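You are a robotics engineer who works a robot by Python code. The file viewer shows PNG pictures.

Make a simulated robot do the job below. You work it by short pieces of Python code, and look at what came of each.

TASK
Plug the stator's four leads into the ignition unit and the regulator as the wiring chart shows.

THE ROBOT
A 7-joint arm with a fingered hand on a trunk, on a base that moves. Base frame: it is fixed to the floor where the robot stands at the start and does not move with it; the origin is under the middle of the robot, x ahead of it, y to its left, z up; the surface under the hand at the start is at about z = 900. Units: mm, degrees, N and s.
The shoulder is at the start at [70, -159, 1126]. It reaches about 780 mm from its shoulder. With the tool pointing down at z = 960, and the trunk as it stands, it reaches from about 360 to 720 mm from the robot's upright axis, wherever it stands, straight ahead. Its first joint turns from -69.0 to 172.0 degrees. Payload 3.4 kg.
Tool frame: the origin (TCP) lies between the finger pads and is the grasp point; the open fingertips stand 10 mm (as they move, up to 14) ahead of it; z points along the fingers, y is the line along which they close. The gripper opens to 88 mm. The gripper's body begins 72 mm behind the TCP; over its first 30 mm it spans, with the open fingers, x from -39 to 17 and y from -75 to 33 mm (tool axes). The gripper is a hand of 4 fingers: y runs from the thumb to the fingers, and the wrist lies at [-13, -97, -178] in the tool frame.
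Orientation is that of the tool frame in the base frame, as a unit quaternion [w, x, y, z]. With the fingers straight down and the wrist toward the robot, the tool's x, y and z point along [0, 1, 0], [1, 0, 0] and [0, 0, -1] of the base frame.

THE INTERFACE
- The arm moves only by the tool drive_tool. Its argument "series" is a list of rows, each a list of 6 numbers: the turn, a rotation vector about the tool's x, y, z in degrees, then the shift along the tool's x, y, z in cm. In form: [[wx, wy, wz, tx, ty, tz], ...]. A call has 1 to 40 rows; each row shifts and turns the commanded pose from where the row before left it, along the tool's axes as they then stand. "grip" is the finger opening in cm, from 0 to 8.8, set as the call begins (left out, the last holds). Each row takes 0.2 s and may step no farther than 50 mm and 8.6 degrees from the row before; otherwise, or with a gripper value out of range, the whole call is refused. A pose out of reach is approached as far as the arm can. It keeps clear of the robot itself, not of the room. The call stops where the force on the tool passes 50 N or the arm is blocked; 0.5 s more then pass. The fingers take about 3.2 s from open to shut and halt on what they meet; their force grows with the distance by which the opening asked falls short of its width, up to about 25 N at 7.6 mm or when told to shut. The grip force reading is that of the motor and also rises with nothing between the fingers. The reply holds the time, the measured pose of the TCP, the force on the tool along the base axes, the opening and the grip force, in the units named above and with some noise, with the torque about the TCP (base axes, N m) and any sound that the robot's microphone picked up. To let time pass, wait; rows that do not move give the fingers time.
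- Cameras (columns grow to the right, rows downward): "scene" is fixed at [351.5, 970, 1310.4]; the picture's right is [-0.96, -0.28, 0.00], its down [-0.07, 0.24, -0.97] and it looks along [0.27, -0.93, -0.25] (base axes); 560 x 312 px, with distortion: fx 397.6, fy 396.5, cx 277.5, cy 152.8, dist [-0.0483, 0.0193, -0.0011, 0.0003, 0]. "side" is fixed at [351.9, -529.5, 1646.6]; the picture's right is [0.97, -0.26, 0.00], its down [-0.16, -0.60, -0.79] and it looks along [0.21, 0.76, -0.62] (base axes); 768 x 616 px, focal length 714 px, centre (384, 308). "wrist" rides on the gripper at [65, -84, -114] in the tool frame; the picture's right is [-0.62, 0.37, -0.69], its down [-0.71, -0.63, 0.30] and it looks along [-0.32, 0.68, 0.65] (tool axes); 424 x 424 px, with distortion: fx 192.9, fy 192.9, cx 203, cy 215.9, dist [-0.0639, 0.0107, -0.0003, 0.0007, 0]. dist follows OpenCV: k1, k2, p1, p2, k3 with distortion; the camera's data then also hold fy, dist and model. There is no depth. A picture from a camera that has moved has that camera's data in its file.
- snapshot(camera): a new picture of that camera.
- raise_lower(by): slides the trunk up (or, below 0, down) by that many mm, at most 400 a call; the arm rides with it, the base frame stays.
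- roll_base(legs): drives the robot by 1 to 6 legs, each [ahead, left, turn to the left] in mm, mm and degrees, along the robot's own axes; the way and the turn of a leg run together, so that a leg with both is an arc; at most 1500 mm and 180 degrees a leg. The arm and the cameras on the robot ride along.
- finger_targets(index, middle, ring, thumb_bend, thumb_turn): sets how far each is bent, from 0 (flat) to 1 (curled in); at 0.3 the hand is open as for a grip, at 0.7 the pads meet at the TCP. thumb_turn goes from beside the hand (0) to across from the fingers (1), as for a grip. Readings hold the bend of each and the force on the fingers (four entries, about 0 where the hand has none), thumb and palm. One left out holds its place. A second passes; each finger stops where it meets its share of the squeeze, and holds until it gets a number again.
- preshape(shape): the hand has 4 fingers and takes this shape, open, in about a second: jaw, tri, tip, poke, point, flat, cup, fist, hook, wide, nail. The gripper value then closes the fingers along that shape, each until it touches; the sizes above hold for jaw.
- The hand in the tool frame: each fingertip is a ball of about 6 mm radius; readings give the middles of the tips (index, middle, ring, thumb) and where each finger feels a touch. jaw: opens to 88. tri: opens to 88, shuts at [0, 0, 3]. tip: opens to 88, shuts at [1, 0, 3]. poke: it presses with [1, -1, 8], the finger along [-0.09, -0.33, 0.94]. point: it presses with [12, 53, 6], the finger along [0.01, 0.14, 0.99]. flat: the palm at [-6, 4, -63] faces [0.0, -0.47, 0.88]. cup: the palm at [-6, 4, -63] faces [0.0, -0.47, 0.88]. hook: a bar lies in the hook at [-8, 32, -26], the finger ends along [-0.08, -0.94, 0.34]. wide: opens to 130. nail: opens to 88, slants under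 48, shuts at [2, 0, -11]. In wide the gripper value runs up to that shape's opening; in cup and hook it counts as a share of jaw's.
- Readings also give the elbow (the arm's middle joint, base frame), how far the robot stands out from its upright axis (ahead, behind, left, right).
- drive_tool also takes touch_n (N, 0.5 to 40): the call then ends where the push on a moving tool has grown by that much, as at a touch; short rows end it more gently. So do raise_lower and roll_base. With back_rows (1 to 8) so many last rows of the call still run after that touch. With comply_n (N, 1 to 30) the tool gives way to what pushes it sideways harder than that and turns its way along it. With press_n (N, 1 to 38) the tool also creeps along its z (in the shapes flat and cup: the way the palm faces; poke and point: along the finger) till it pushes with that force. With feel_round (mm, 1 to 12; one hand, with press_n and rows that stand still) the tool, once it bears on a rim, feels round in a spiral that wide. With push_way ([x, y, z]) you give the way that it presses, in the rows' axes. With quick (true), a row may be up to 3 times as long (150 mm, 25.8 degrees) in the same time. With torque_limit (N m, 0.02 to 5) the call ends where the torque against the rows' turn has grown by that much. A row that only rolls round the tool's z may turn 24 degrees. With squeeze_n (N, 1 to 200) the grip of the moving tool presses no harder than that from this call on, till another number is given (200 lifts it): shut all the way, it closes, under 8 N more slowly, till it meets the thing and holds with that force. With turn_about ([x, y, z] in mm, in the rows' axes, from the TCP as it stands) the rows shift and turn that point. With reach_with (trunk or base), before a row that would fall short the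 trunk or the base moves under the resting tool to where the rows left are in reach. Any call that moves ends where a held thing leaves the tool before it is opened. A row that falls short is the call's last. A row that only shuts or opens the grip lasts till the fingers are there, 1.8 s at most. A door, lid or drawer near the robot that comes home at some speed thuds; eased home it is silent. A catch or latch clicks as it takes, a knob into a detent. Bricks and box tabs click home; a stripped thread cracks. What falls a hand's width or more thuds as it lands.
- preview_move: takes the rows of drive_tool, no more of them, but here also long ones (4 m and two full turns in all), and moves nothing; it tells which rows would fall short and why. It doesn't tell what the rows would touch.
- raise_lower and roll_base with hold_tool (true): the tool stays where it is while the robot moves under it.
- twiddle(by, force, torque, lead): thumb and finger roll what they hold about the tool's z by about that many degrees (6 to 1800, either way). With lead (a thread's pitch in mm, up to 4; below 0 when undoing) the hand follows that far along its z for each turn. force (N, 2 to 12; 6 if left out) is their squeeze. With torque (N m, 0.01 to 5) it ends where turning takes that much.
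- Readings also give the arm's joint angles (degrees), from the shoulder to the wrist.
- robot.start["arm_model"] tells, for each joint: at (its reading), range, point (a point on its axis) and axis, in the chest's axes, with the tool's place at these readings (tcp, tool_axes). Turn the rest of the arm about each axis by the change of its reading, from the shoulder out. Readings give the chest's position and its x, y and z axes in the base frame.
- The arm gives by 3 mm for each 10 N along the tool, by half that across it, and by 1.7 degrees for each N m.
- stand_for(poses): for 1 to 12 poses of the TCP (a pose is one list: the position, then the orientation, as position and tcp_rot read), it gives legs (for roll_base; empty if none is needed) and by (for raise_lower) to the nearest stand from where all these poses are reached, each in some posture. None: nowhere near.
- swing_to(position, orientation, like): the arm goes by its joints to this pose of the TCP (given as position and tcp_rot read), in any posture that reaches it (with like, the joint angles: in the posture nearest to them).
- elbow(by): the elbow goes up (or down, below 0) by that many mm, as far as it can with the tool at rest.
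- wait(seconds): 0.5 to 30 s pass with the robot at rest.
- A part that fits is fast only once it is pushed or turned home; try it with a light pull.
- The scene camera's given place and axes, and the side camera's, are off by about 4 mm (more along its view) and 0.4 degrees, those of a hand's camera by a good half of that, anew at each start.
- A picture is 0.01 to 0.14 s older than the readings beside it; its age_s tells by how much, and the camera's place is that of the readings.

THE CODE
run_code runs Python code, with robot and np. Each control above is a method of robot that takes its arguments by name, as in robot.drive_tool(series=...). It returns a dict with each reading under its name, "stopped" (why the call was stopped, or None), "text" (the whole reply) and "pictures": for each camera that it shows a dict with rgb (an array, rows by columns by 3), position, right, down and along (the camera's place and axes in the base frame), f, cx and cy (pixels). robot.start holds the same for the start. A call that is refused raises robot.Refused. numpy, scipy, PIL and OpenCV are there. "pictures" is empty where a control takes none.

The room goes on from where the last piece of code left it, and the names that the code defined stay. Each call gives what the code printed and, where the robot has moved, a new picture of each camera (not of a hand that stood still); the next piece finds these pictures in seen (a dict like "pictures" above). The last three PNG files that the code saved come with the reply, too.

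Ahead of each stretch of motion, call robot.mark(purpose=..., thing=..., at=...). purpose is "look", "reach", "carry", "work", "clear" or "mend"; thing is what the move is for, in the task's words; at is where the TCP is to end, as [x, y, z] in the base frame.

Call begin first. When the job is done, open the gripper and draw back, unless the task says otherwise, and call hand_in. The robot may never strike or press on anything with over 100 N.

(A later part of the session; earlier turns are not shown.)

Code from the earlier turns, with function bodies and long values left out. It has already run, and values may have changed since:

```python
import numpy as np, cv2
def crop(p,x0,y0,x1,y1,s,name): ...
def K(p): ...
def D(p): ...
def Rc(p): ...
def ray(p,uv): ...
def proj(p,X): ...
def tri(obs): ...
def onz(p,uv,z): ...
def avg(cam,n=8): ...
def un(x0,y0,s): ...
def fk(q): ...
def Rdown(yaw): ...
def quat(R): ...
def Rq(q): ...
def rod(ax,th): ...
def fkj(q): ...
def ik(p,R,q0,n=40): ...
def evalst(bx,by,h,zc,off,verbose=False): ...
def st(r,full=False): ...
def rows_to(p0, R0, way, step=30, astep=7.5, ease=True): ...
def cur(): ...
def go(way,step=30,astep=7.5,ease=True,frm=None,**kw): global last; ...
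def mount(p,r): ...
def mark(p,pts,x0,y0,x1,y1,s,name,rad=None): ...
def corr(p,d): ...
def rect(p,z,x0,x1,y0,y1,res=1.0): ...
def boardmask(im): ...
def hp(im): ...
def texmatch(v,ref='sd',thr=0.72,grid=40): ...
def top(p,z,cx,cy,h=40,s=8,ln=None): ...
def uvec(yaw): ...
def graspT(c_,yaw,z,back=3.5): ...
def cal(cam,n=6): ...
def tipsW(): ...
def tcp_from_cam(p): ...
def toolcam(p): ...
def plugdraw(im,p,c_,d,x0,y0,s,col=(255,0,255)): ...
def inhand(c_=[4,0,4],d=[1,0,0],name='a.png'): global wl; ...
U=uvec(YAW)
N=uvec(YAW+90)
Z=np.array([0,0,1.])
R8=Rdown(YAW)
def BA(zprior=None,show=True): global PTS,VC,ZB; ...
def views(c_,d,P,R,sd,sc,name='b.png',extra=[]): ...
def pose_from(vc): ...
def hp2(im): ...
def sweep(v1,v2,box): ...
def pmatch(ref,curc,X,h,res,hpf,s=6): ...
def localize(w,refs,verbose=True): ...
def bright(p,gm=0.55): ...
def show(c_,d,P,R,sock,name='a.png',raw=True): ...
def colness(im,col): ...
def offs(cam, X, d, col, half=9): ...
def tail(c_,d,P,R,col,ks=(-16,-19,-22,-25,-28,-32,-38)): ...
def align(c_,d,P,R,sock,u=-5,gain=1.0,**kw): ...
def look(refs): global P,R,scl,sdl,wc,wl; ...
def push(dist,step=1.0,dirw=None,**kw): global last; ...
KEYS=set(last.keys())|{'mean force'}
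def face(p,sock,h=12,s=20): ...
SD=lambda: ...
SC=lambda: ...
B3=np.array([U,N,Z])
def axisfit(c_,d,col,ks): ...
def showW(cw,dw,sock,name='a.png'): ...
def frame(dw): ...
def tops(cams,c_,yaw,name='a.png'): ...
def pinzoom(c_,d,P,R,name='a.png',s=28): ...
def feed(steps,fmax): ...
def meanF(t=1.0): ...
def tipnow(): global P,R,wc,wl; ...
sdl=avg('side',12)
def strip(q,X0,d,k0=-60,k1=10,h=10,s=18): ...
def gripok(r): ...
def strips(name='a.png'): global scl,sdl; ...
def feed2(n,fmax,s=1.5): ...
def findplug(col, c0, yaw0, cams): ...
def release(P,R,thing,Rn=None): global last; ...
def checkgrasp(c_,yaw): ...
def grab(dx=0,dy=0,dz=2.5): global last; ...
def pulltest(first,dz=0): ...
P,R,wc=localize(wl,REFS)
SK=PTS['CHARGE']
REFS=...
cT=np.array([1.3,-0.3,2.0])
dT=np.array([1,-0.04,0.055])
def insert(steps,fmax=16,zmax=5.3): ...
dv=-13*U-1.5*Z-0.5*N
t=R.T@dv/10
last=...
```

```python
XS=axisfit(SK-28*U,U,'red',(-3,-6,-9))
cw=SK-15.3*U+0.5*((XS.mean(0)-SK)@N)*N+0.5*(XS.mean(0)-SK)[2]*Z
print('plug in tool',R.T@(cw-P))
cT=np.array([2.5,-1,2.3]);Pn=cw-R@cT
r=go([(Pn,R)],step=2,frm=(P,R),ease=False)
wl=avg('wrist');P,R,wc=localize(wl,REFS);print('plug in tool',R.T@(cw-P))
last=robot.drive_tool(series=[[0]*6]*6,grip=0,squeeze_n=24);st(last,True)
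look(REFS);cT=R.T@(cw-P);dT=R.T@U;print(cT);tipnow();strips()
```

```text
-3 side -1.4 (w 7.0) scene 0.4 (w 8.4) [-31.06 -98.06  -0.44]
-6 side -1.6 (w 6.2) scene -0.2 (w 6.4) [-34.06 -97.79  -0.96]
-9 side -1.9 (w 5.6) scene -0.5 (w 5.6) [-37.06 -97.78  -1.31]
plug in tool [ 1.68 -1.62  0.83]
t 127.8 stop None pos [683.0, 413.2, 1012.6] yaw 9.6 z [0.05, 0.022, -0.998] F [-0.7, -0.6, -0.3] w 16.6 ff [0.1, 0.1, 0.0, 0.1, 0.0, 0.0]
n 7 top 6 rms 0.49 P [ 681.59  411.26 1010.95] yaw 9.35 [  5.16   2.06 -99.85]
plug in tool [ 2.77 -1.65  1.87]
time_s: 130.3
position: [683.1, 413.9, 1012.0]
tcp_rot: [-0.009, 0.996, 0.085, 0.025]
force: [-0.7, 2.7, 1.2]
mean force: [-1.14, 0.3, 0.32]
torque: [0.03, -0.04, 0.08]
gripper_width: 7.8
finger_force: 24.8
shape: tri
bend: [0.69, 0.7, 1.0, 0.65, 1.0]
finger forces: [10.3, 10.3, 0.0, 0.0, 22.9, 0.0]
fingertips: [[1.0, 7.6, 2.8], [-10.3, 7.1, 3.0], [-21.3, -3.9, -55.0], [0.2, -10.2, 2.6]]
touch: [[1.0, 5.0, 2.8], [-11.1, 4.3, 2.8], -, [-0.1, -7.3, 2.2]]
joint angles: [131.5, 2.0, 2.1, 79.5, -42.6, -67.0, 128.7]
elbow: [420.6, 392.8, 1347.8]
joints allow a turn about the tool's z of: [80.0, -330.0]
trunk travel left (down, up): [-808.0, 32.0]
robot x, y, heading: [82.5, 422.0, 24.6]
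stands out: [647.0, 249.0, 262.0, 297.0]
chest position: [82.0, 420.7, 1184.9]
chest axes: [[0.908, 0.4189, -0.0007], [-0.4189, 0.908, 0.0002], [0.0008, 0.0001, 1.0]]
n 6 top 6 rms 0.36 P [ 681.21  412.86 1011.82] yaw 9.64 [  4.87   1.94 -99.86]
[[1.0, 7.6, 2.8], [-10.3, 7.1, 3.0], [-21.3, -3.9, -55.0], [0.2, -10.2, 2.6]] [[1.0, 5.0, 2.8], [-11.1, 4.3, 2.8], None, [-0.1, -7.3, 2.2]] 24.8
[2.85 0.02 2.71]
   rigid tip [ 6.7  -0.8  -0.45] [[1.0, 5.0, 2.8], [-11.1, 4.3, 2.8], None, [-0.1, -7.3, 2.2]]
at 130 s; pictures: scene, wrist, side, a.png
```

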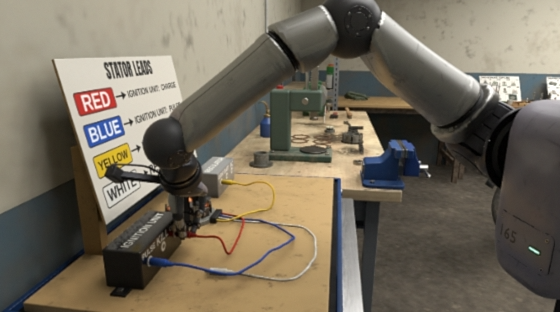

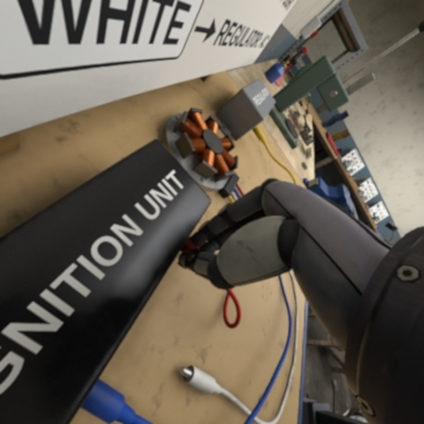

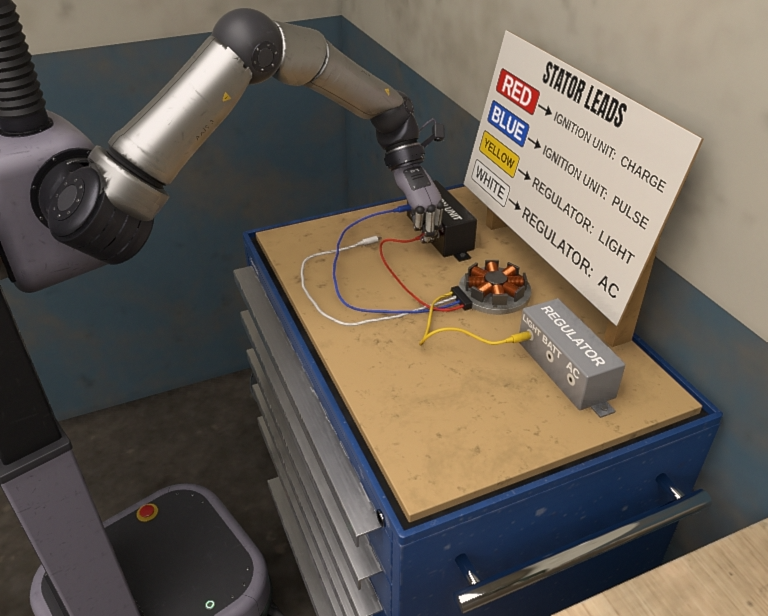

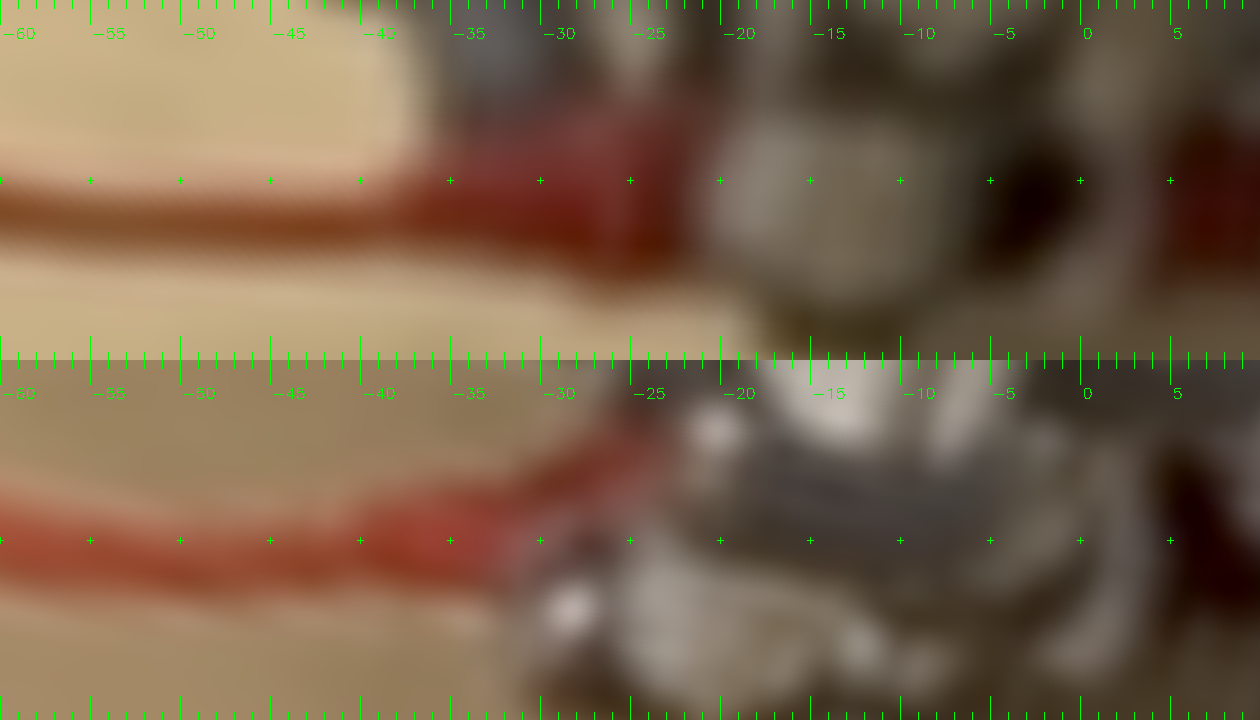

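```python
def insert(steps,fmax=24,zmax=5.3,first=True):
    F=np.zeros(3)
    for i,s in enumerate(steps):
        e=B3@(P+R@(cT+22*dT)-SK)-[0,-0.3,0.0]
        lat=-e[1:] if (i==0 and first) else np.clip(0.12*F[1:]-0.5*e[1:],-0.6,0.6)+[0,-0.1*s]
        dv=s*U+lat[0]*N+lat[1]*Z
        r=push(np.linalg.norm(dv),dirw=dv/np.linalg.norm(dv),step=1.7,hold=2);tipnow()
        F=B3@np.array(r.get('mean force',r['force']));t_=r.get('touch')
        if 'heard' in r: return r['heard']
        if r['stopped'] or -F[0]>fmax: return 'force/stop'
        if not t_ or t_[0] is None or t_[1] is None or abs(t_[0][2]-t_[1][2])>2.5 or max(t_[0][2],t_[1][2])>zmax or min(t_[0][2],t_[1][2])<0 or abs(t_[0][1]-t_[1][1])>2.8: return 'grip'
robot.mark(purpose='work',thing="red lead's plug into the CHARGE socket",at=[float(v) for v in P+4*U])
print(insert([6,5,3,2,2,2],first=False))
strips();print(last['text'])
```

```text
stop None | moved [ 5.36 -1.25  0.59] F(u,n,z) [-4.54 -0.03  2.2 ] [12.2, 12.1, 0.1, 0.0, 22.1, 0.1] {}
   rigid tip [10.2  -2.63 -0.84] [[1.1, 5.0, 2.8], [-9.7, 4.7, 3.4], None, [-3.8, -6.0, 2.0]]
stop None | moved [2.04 0.16 0.74] F(u,n,z) [-10.47  -1.6    1.98] [11.4, 11.6, 0.0, 0.1, 21.1, 0.0] {}
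   rigid tip [11.67 -2.77 -0.55] [[0.5, 5.0, 2.7], [-9.8, 5.6, 3.5], None, [-4.7, -5.9, 2.2]]
stop None | moved [ 2.99 -1.08  1.54] F(u,n,z) [-13.2   -3.18   2.23] [15.5, 12.7, 0.1, 0.1, 20.2, 0.0] {}
   rigid tip [13.26 -3.95  0.19] [[2.5, 4.7, 2.9], [-4.8, 5.6, 3.0], None, [-6.3, -6.1, 1.8]]
stop None | moved [3.92 2.19 1.49] F(u,n,z) [-13.49  -2.61   2.58] [14.0, 11.4, 0.0, 0.1, 19.7, 0.0] {'heard': 'snap'}
   rigid tip [15.71 -2.37  0.77] [[3.1, 4.0, 2.1], [-9.5, 5.4, 4.4], None, [-5.3, -5.7, 2.4]]
snap
time_s: 134.4
position: [691.7, 413.7, 1014.1]
tcp_rot: [-0.006, 0.996, 0.081, 0.023]
force: [-13.9, -4.9, 2.2]
mean force: [-12.97, -4.53, 2.58]
torque: [0.03, -0.04, -0.09]
gripper_width: 7.2
finger_force: 24.0
shape: tri
bend: [0.7, 0.69, 1.0, 0.65, 1.0]
finger forces: [14.0, 11.4, 0.0, 0.1, 19.7, 0.0]
fingertips: [[3.1, 6.7, 2.4], [-8.0, 7.4, 2.8], [-21.7, -4.0, -55.0], [-4.3, -8.7, 0.8]]
touch: [[3.1, 4.0, 2.1], [-9.5, 5.4, 4.4], -, [-5.3, -5.7, 2.4]]
joint angles: [128.7, 2.2, 2.0, 74.4, -41.8, -69.3, 126.7]
elbow: [429.9, 394.3, 1338.2]
joints allow a turn about the tool's z of: [60.0, -230.0]
trunk travel left (down, up): [-808.0, 32.0]
robot x, y, heading: [82.5, 421.9, 24.6]
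stands out: [656.0, 250.0, 262.0, 301.0]
chest position: [78.1, 419.6, 1185.2]
chest axes: [[0.9081, 0.4188, 0.0028], [-0.4188, 0.9081, 0.0004], [-0.0023, -0.0015, 1.0]]
heard: snap
at 134 s; pictures: scene, wrist, side, a.png
```

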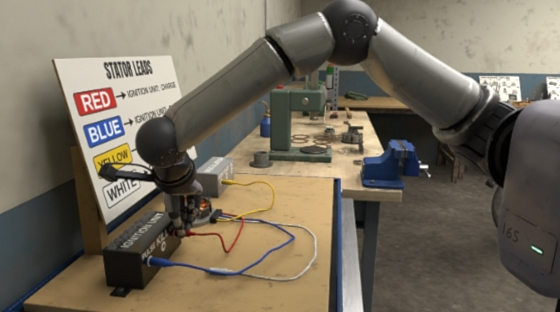

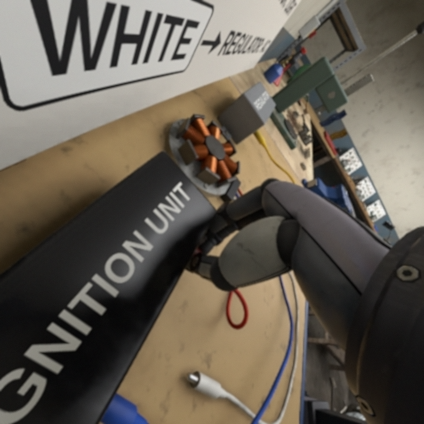

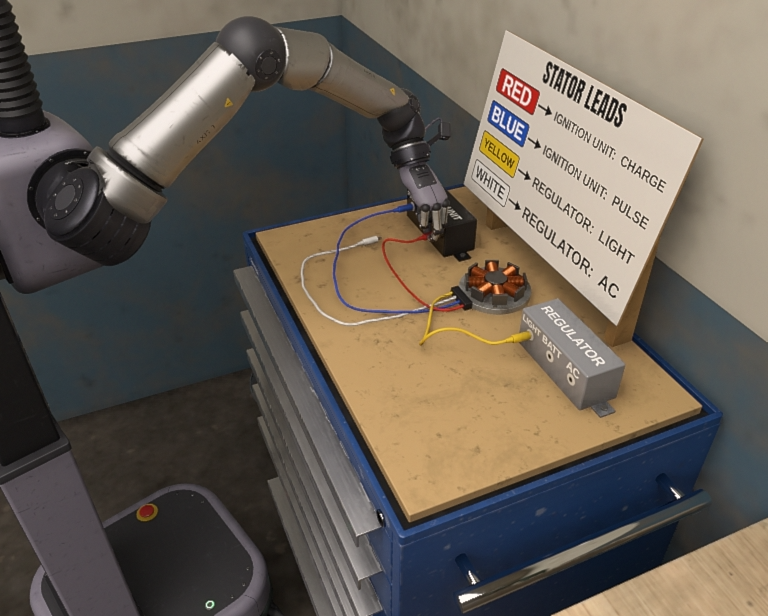

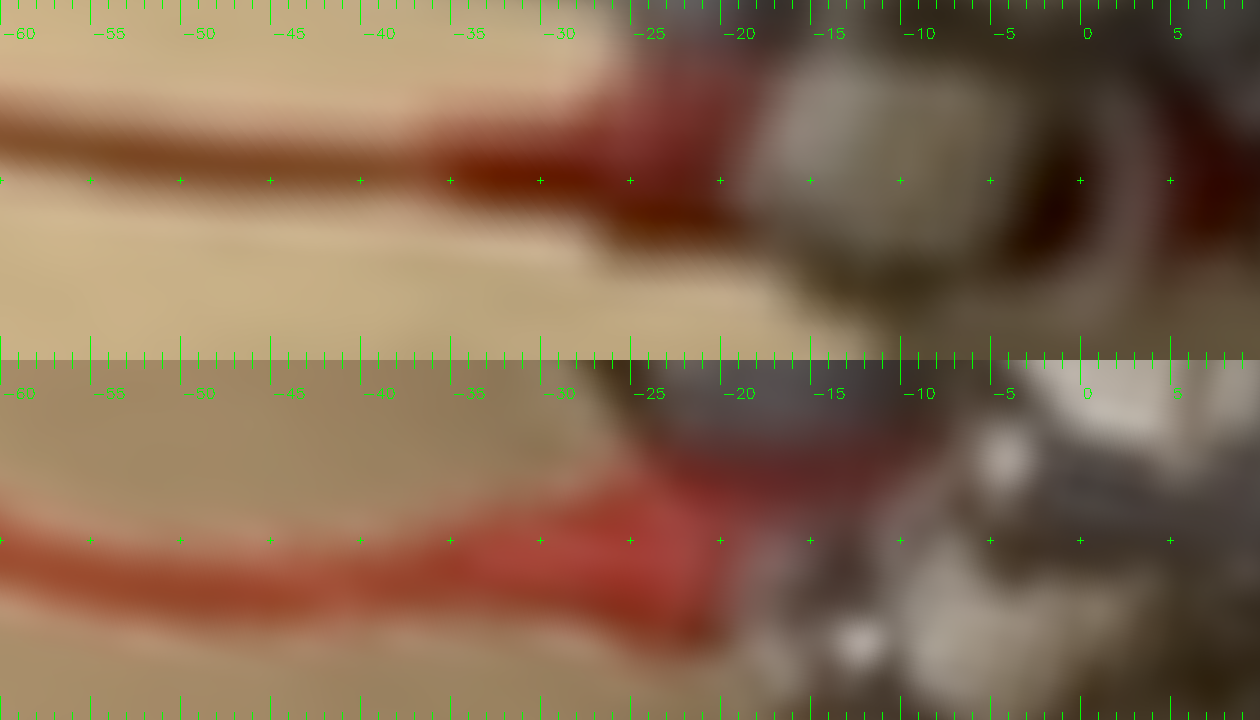

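```python
robot.mark(purpose='work',thing="light pull on the red lead's plug",at=[float(v) for v in P-5*U])
pulltest(9,0.8)
strips('b.png')
for n,cs in(('side',[SD()]),('scene',[SC()]),('side0',[VC['sd']]),('scene0',[VC['sc']])): print(n,findplug('white',(596,467),12,cs))
fw,_=findplug('white',(596,467),12,[SD()])
tops([SD(),SC(),wc],fw,fw[2])
crop(bright(sdl,.7),280,190,490,360,6,'c.png')
```

```text
stop None | moved [-1.58  2.47  1.28] F(u,n,z) [-1.94 -1.07  3.62] [11.3, 9.4, 0.1, 0.0, 19.5, 0.0] {}
   rigid tip [13.1  -0.74  0.79] [[4.2, 4.4, 3.1], [-7.9, 3.8, 4.1], None, [-2.2, -5.4, 3.5]]
stop None | moved [0.12 1.71 0.34] F(u,n,z) [ 0.77 -0.76  2.29] [11.1, 8.8, 0.0, 0.0, 19.4, 0.0] {}
   rigid tip [12.15 -0.29  0.73] [[3.1, 4.4, 3.2], [-7.8, 4.8, 3.3], None, [-1.0, -5.9, 3.1]]
stop None | moved [0.35 1.81 1.14] F(u,n,z) [2.87 0.83 2.22] [10.9, 8.5, 0.1, 0.1, 19.7, 0.0] {}
   rigid tip [11.52 -0.25  0.6 ] [[3.5, 3.9, 2.7], [-8.7, 2.6, 3.1], None, [-0.5, -7.2, 3.0]]
side (array([596.23, 467.81,  14.4 ]), np.float64(0.58))
scene (array([601.04, 466.06,   4.51]), np.float64(0.842))
side0 (array([596.44, 468.17,  14.55]), np.float64(0.971))
scene0 (array([598.4 , 462.64,   7.32]), np.float64(0.977))
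at 138 s; pictures: scene, wrist, side, b.png, a.png, c.png
```

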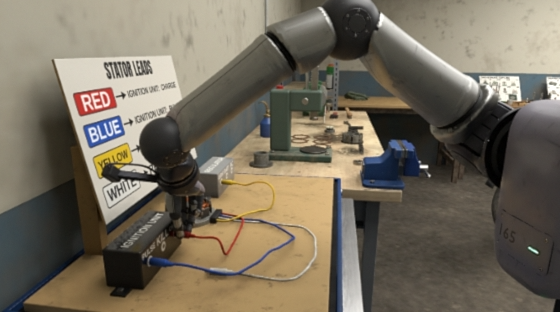

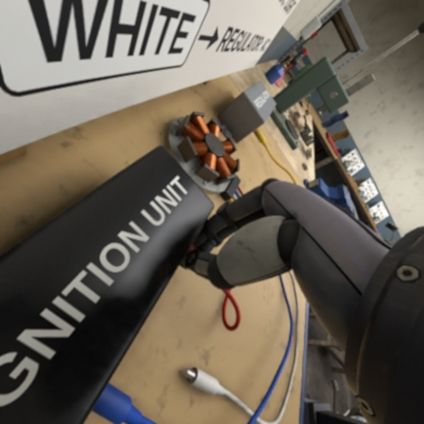

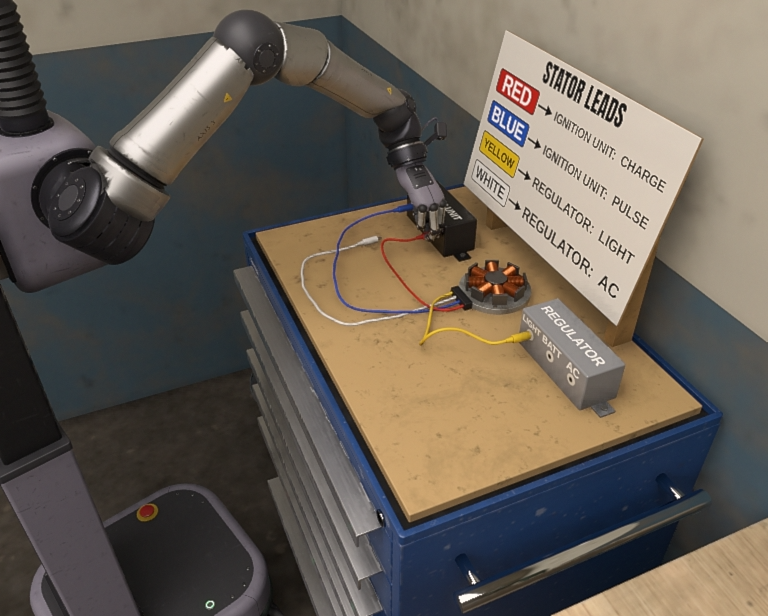

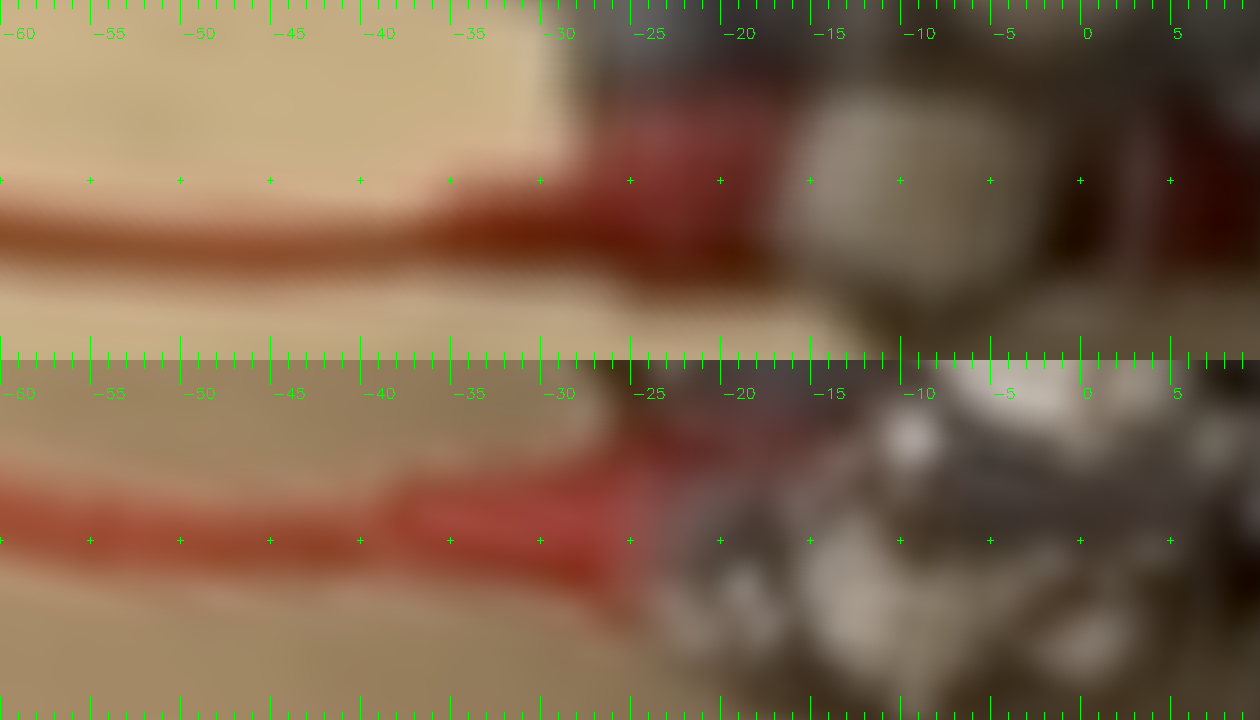

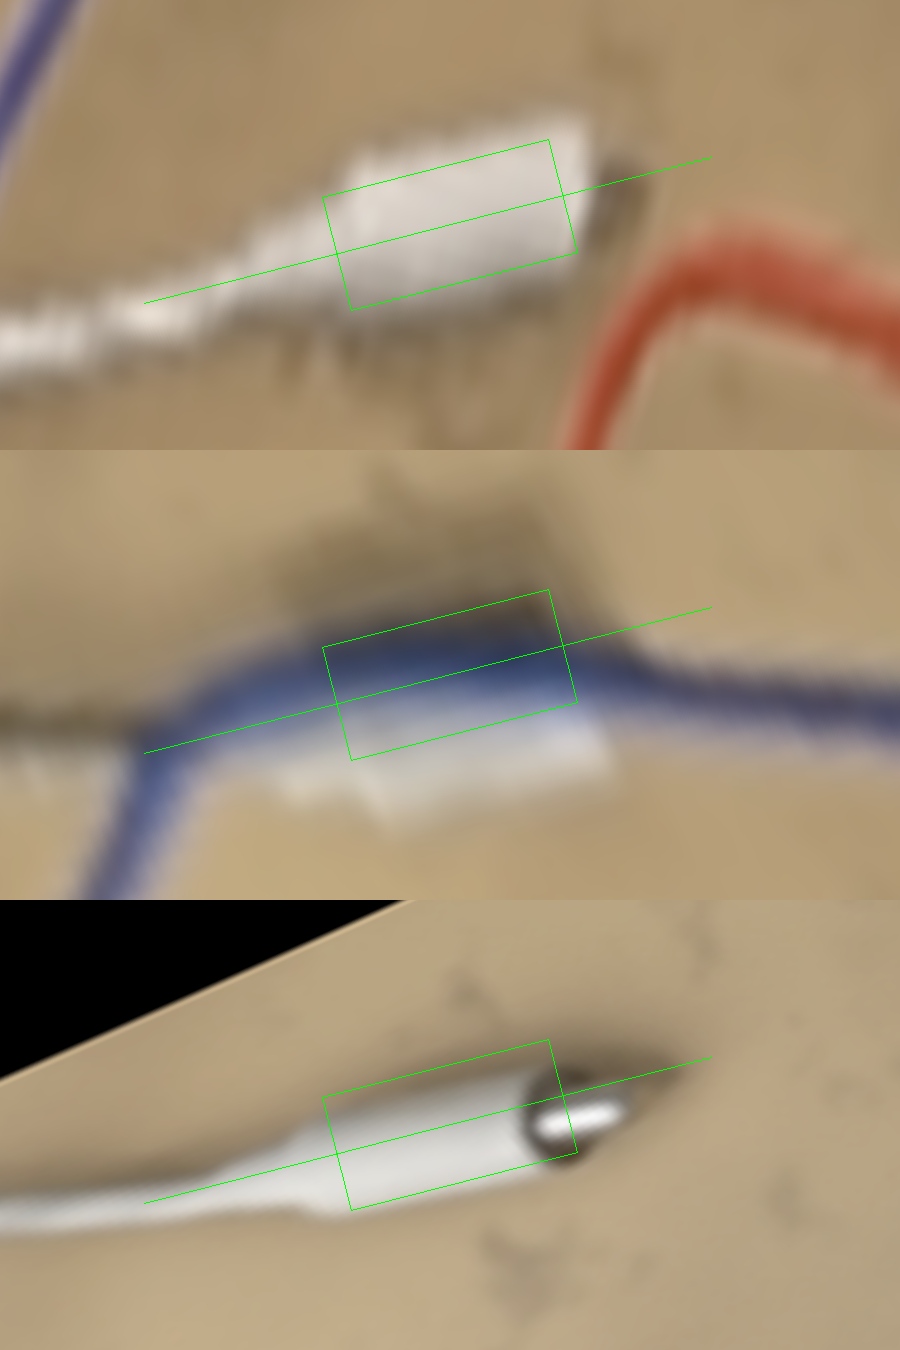

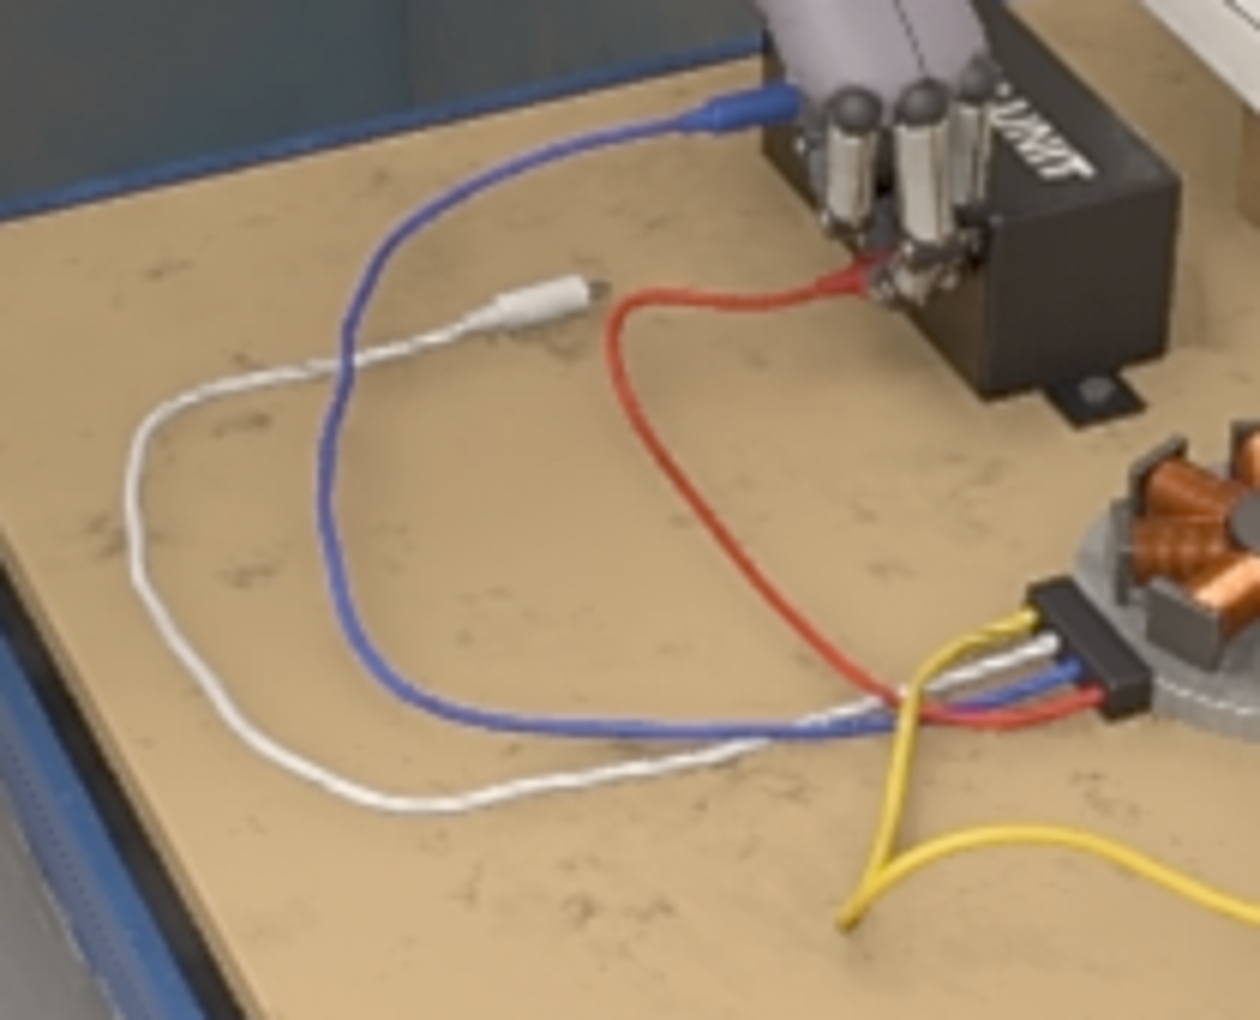

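```python
def curve3d(side_pts,scene_pts):
    sp=np.array(scene_pts,float);dense=np.vstack([np.linspace(sp[i],sp[i+1],15) for i in range(len(sp)-1)])
    for uv in side_pts:
        res=[tri([(SD(),uv),(SC(),tuple(q))]) for q in dense];e=np.array([x[1][0] for x in res]);print(res[e.argmin()][0].round(),e.min())
fa=un(280,190,6)
print('red');curve3d([fa(*q) for q in[(760,304),(700,298),(650,298),(620,315),(612,345)]],[(192,235),(205,236),(215,237),(221,241),(225,249),(231,253)])
print('blue');curve3d([fa(*q) for q in[(600,138),(500,170),(420,215),(375,270),(350,340)]],[(172,264),(185,265),(200,268),(213,272),(225,274),(237,272),(245,266)])
def Rpitch(yaw,pit): return frame(uvec(yaw)*np.cos(np.radians(pit))+Z*np.sin(np.radians(pit)))
cwh=np.array([595.8,466.8,ZB+5.5]);gp,gR=graspT(cwh,12,988.5,back=2.3)
SKA=PTS['AC'];PnA=SKA-13*U-R8@np.array([24,-1,2.5])
wayW=[((612,460,1035),Rpitch(11,18)),((638,420,1130),Rpitch(9,42)),((650,335,1235),Rpitch(8,50))]
wayW2=[((660,210,1210),Rpitch(8,38)),((675,85,1100),Rpitch(8,10)),(PnA-18*U+14*Z,R8),(PnA,R8),(PnA+35*U,R8)]
print(robot.preview_move(series=rows_to(P,R,[(gp,gR)]+wayW+wayW2,step=45,astep=15))['text'])
```

```text
red
[ 645.  411. 1009.] 0.2
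[ 628.  414. 1011.] 0.1
[ 615.  419. 1010.] 0.0
[ 608.  421. 1004.] 0.2
[605. 419. 996.] 0.0
blue
[ 624.  506. 1009.] 0.3
[ 594.  503. 1005.] 0.3
[568. 494. 999.] 0.2
[ 550.  468. 1000.] 0.6
[547. 456. 990.] 8.8
every row is in reach
fingertips at the last pose, as now bent (base frame): [[757.0, 35.0, 1010.0], [746.0, 34.0, 1011.0], [731.0, 42.0, 1068.0], [751.0, 51.0, 1011.0]]
at 138 s; pictures: scene, wrist, side
```

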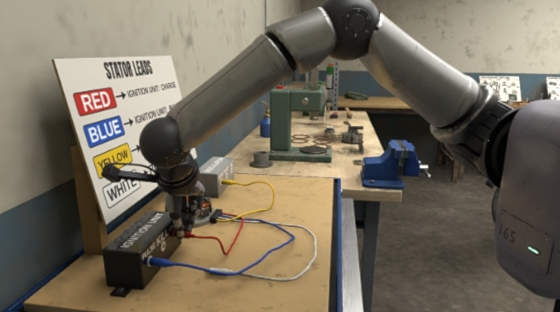

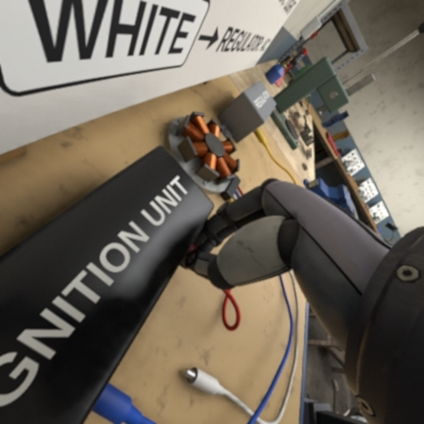

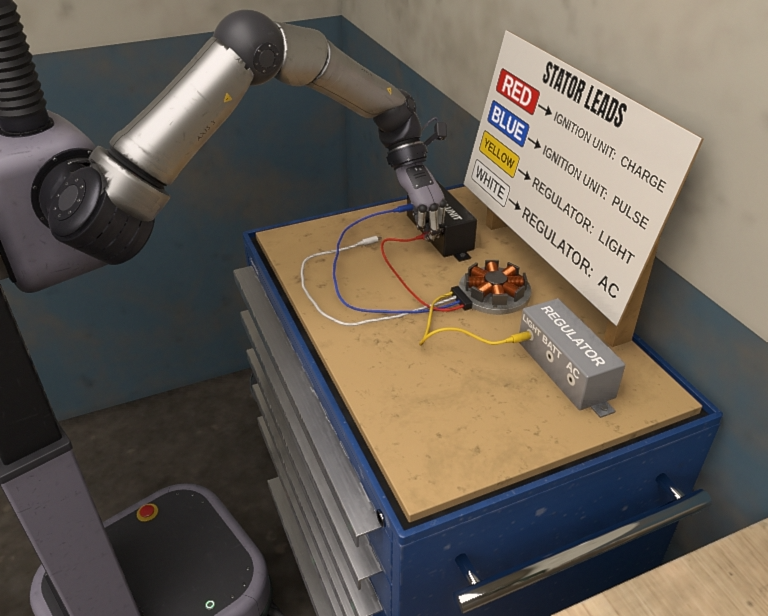

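```python
Pc=P+26*Z-22*U+3*N
robot.mark(purpose='clear',thing="red lead's plug",at=[float(v) for v in Pc])
last=robot.drive_tool(series=[[0]*6]*4+rows_to(P,R,[(P-4*U+2*Z,R),(Pc,Rdown(10))],step=9),grip=2.2);st(last);print({k:v for k,v in last.items() if k not in KEYS})
wl=avg('wrist');P,R,wc=localize(wl,REFS)
robot.mark(purpose='reach',thing="white lead's plug",at=[float(gp[0]),float(gp[1]),984])
r=go([(gp+45*Z+10*U-3*N,gR),(gp,gR)],step=18,frm=(P,R))
checkgrasp(cwh,12);strips('b.png')
```

```text
t 141.1 stop None pos [664.4, 416.3, 1039.8] yaw 10.2 z [-0.006, -0.003, -1.0] F [-0.1, -0.2, 0.1] w 23.1 ff [0.1, 0.0, 0.0, 0.1, 0.0, 0.0]
{}
n 8 top 6 rms 0.61 P [ 662.9   413.9  1037.86] yaw 10.11 [  -0.48   -0.25 -100.  ]
t 143.4 stop None pos [594.1, 467.8, 988.5] yaw 12.1 z [-0.004, -0.0, -1.0] F [0.0, -0.2, 0.6] w 23.1 ff [0.0, 0.0, 0.0, 0.0, 0.0, 0.1]
n 4 top 0 rms 0.99 P [593.36 465.21 987.58] yaw 12.01 [  -0.37   -0.24 -100.  ]
[[7.1, 17.5, 2.9], [-6.7, 16.9, 4.6], [-20.1, -6.3, -48.0], [0.1, -18.2, 1.6]] None 0.0
plug in tool [ 2.74 -1.06  6.32]
at 143 s; pictures: scene, wrist, side, a.png, b.png
```

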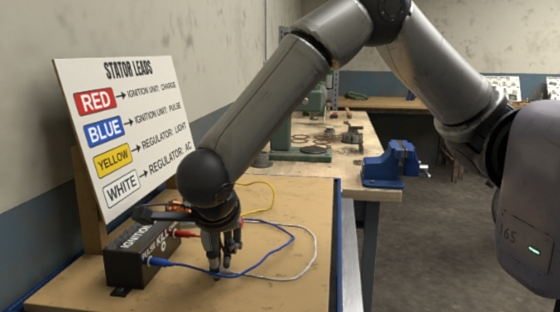

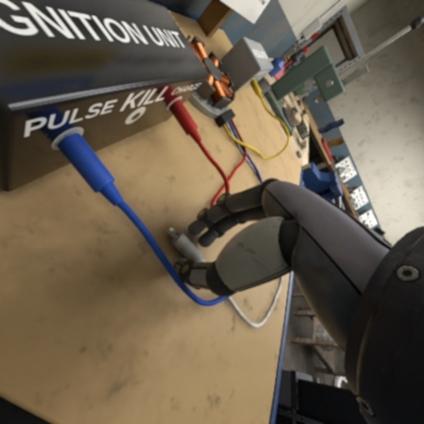

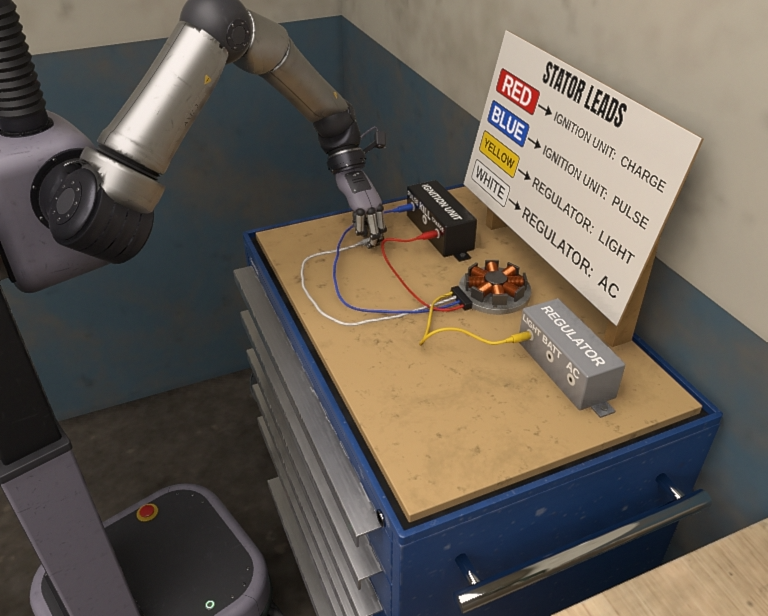

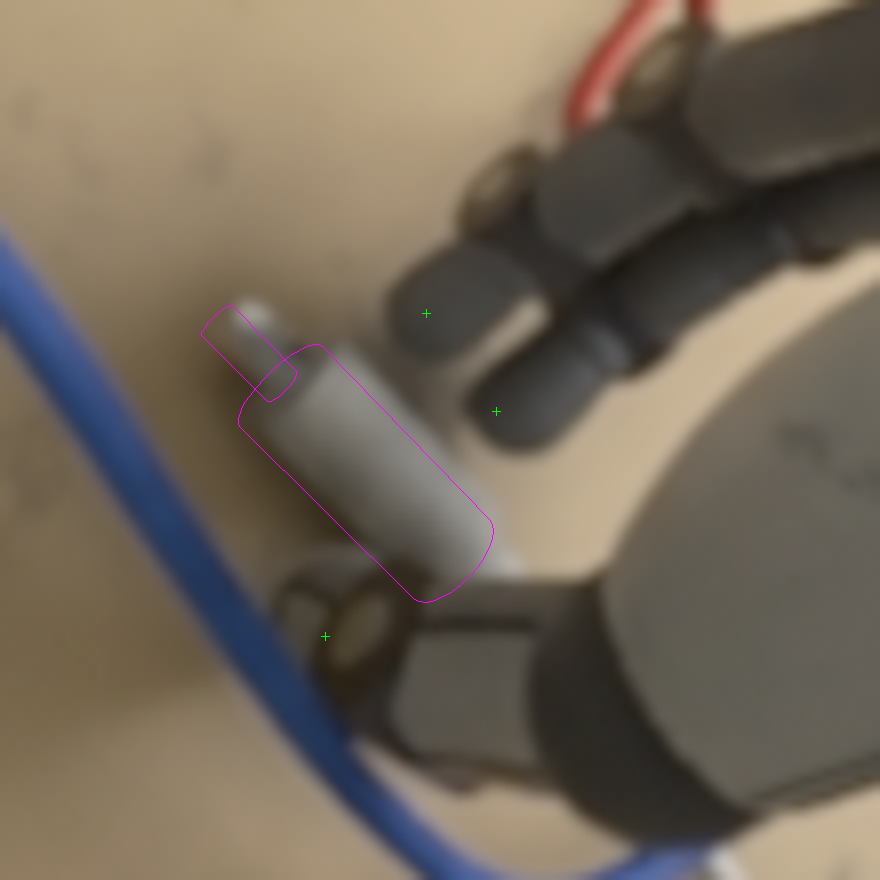

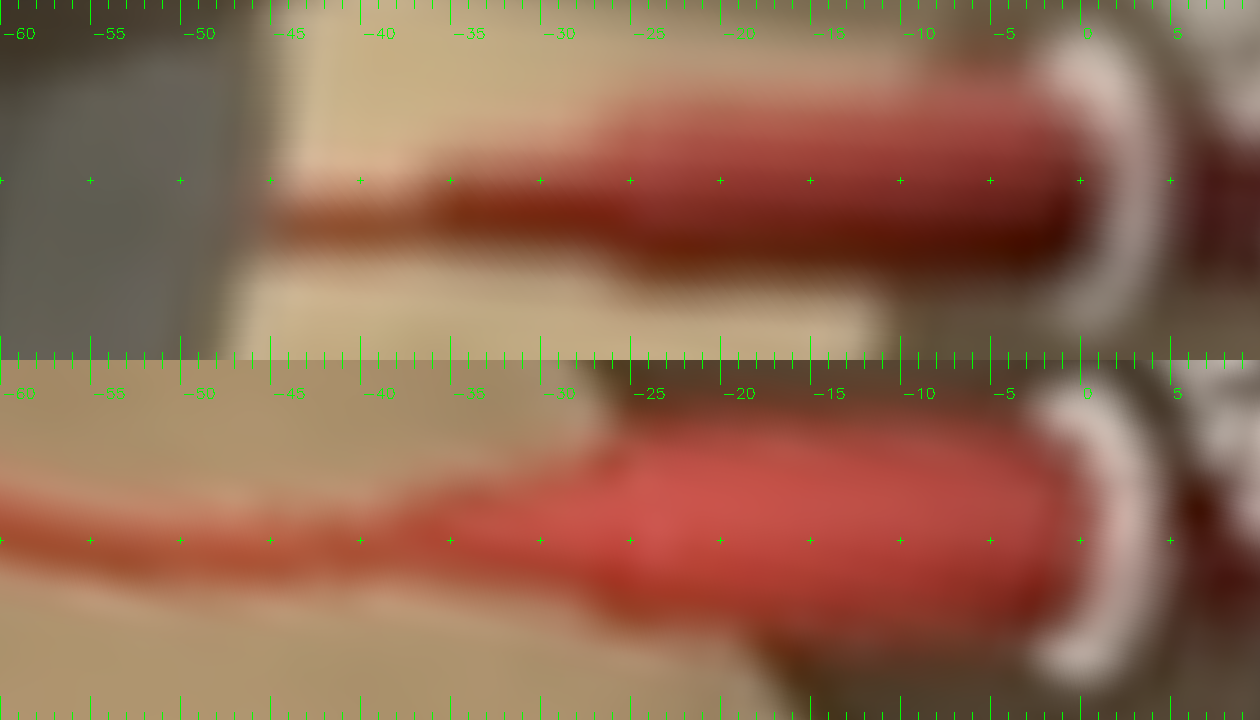

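```python
P0=P.copy()
last=robot.drive_tool(series=[[0,0,0,-0.03,0.08,0.15]]+[[0]*6]*5,press_n=7,grip=1.8);st(last);print(last.get('touch'))
last=robot.drive_tool(series=[[0]*6]*7,grip=0,squeeze_n=20,press_n=7);st(last);print(last['fingertips'],last.get('touch'),last['finger_force'])
SK=SKA
robot.mark(purpose='carry',thing="white lead's plug to the regulator's AC socket",at=[float(v) for v in PnA])
Pcmd=np.array([P0[0],P0[1]-0.8,981.5])
r=go([(Pcmd+25*Z+2*U,Rpitch(12,5))],step=12,frm=(Pcmd,R));print(r['fingertips'],r.get('touch'),r['finger_force'])
t_=r.get('touch')
if t_ and all(t_[i] is not None for i in(0,1,3)) and max(t_[0][2],t_[1][2],t_[3][2])<4.8:
    r=go(wayW[:2],step=18,astep=6,frm=(Pcmd+25*Z+2*U,Rpitch(12,5)));print(r['fingertips'],r.get('touch'),r['joint angles'])
```

```text
t 145.1 stop None pos [594.7, 465.5, 985.6] yaw 12.2 z [0.002, 0.0, -1.0] F [-0.3, -0.6, 6.6] w 18.3 ff [2.7, 0.9, 0.0, 0.0, 3.3, 0.0]
[[7.5, 15.0, 10.4], [-10.9, 12.3, 9.6], None, [3.0, -19.2, 10.2]]
t 147.6 stop None pos [594.0, 465.1, 984.9] yaw 12.2 z [0.002, -0.002, -1.0] F [0.5, 0.0, 7.1] w 3.2 ff [12.9, 12.2, 0.0, 0.0, 21.6, 0.0]
[[6.2, 6.9, 4.5], [-4.7, 7.0, 2.9], [-21.2, -3.7, -55.2], [-0.2, -10.4, 2.1]] [[6.6, 5.7, 6.3], [-4.4, 4.7, 2.1], None, [-0.3, -6.9, 3.4]] 19.6
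t 149.0 stop None pos [595.7, 466.9, 1006.3] yaw 12.1 z [0.089, 0.015, -0.996] F [-0.6, 0.2, 0.0] w 3.3 ff [9.1, 10.4, 0.1, 0.0, 20.0, 0.0]
[[6.0, 7.9, 4.4], [-6.4, 7.0, 3.2], [-22.3, -3.8, -55.0], [-0.2, -10.4, 2.1]] [[5.6, 4.6, 4.2], [-6.1, 3.8, 3.8], None, [-0.2, -6.5, 3.3]] 20.1
t 151.6 stop None pos [639.0, 422.9, 1131.0] yaw 9.0 z [0.66, 0.104, -0.744] F [-0.2, 0.5, -0.7] w 2.7 ff [8.1, 9.8, 0.0, 0.0, 18.7, 0.0]
[[8.3, 8.1, 4.4], [-6.4, 7.0, 3.2], [-22.3, -3.8, -55.0], [-0.2, -10.4, 2.1]] [[8.0, 4.0, 4.1], [-6.1, 4.3, 4.1], None, [-0.1, -6.9, 3.2]] [162.8, -17.9, 0.3, 116.1, -55.8, -41.5, 171.0]
at 152 s; pictures: scene, wrist, side
```

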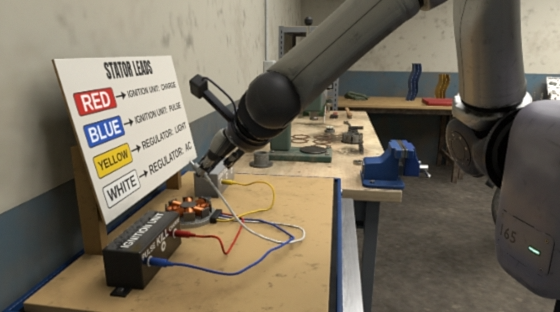

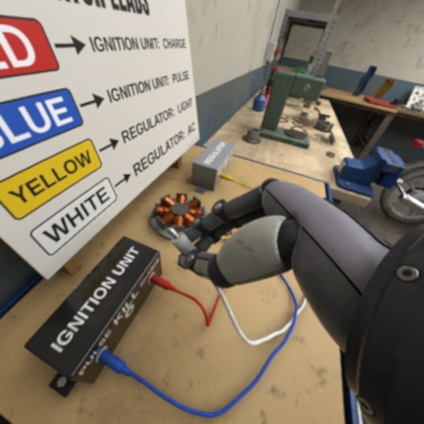

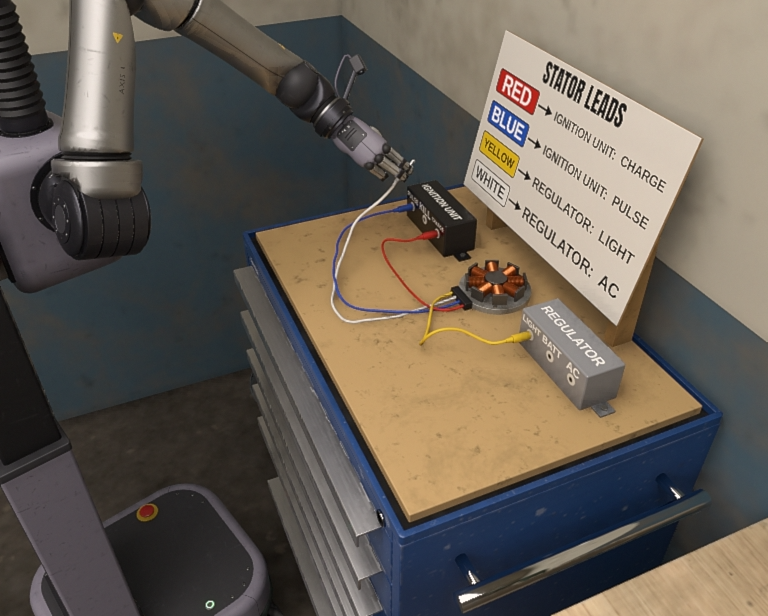

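```python
wl=avg('wrist');scl=avg('scene');sdl=avg('side')
crop(bright(sdl,.8),310,170,490,350,6,'a.png');crop(bright(scl,.8),190,170,320,280,9,'b.png');crop(bright(wl,.8),190,250,340,424,6,'c.png')
p,R=cur()
for w_ in(wayW[2:]+wayW2,[((650,300,1170),Rpitch(8,35)),((665,170,1140),Rpitch(8,20))]+wayW2[2:]):
    print(robot.preview_move(series=rows_to(p,R,w_,step=30,astep=8))['text'])
```

```text
would fall short: row 1, 2, 3, 4, 5, 6 (row 1: the arm would meet the robot's body; short by 13.0 mm and 1.0 degrees; another posture of the arm reaches the last pose; with reach_with the robot looks for a place from which the rows are in reach)
fingertips at the last pose, as now bent (base frame): [[761.0, 32.0, 1008.0], [747.0, 31.0, 1009.0], [730.0, 40.0, 1066.0], [751.0, 49.0, 1010.0]]
would fall short: row 1, 2, 3, 4, 5 (row 1: the arm would meet the robot's body; short by 8.0 mm and 0.0 degrees; another posture of the arm reaches the last pose; with reach_with the robot looks for a place from which the rows are in reach)
fingertips at the last pose, as now bent (base frame): [[762.0, 32.0, 1008.0], [748.0, 31.0, 1008.0], [730.0, 40.0, 1066.0], [751.0, 49.0, 1010.0]]
at 152 s; pictures: scene, wrist, side, a.png, b.png, c.png
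```

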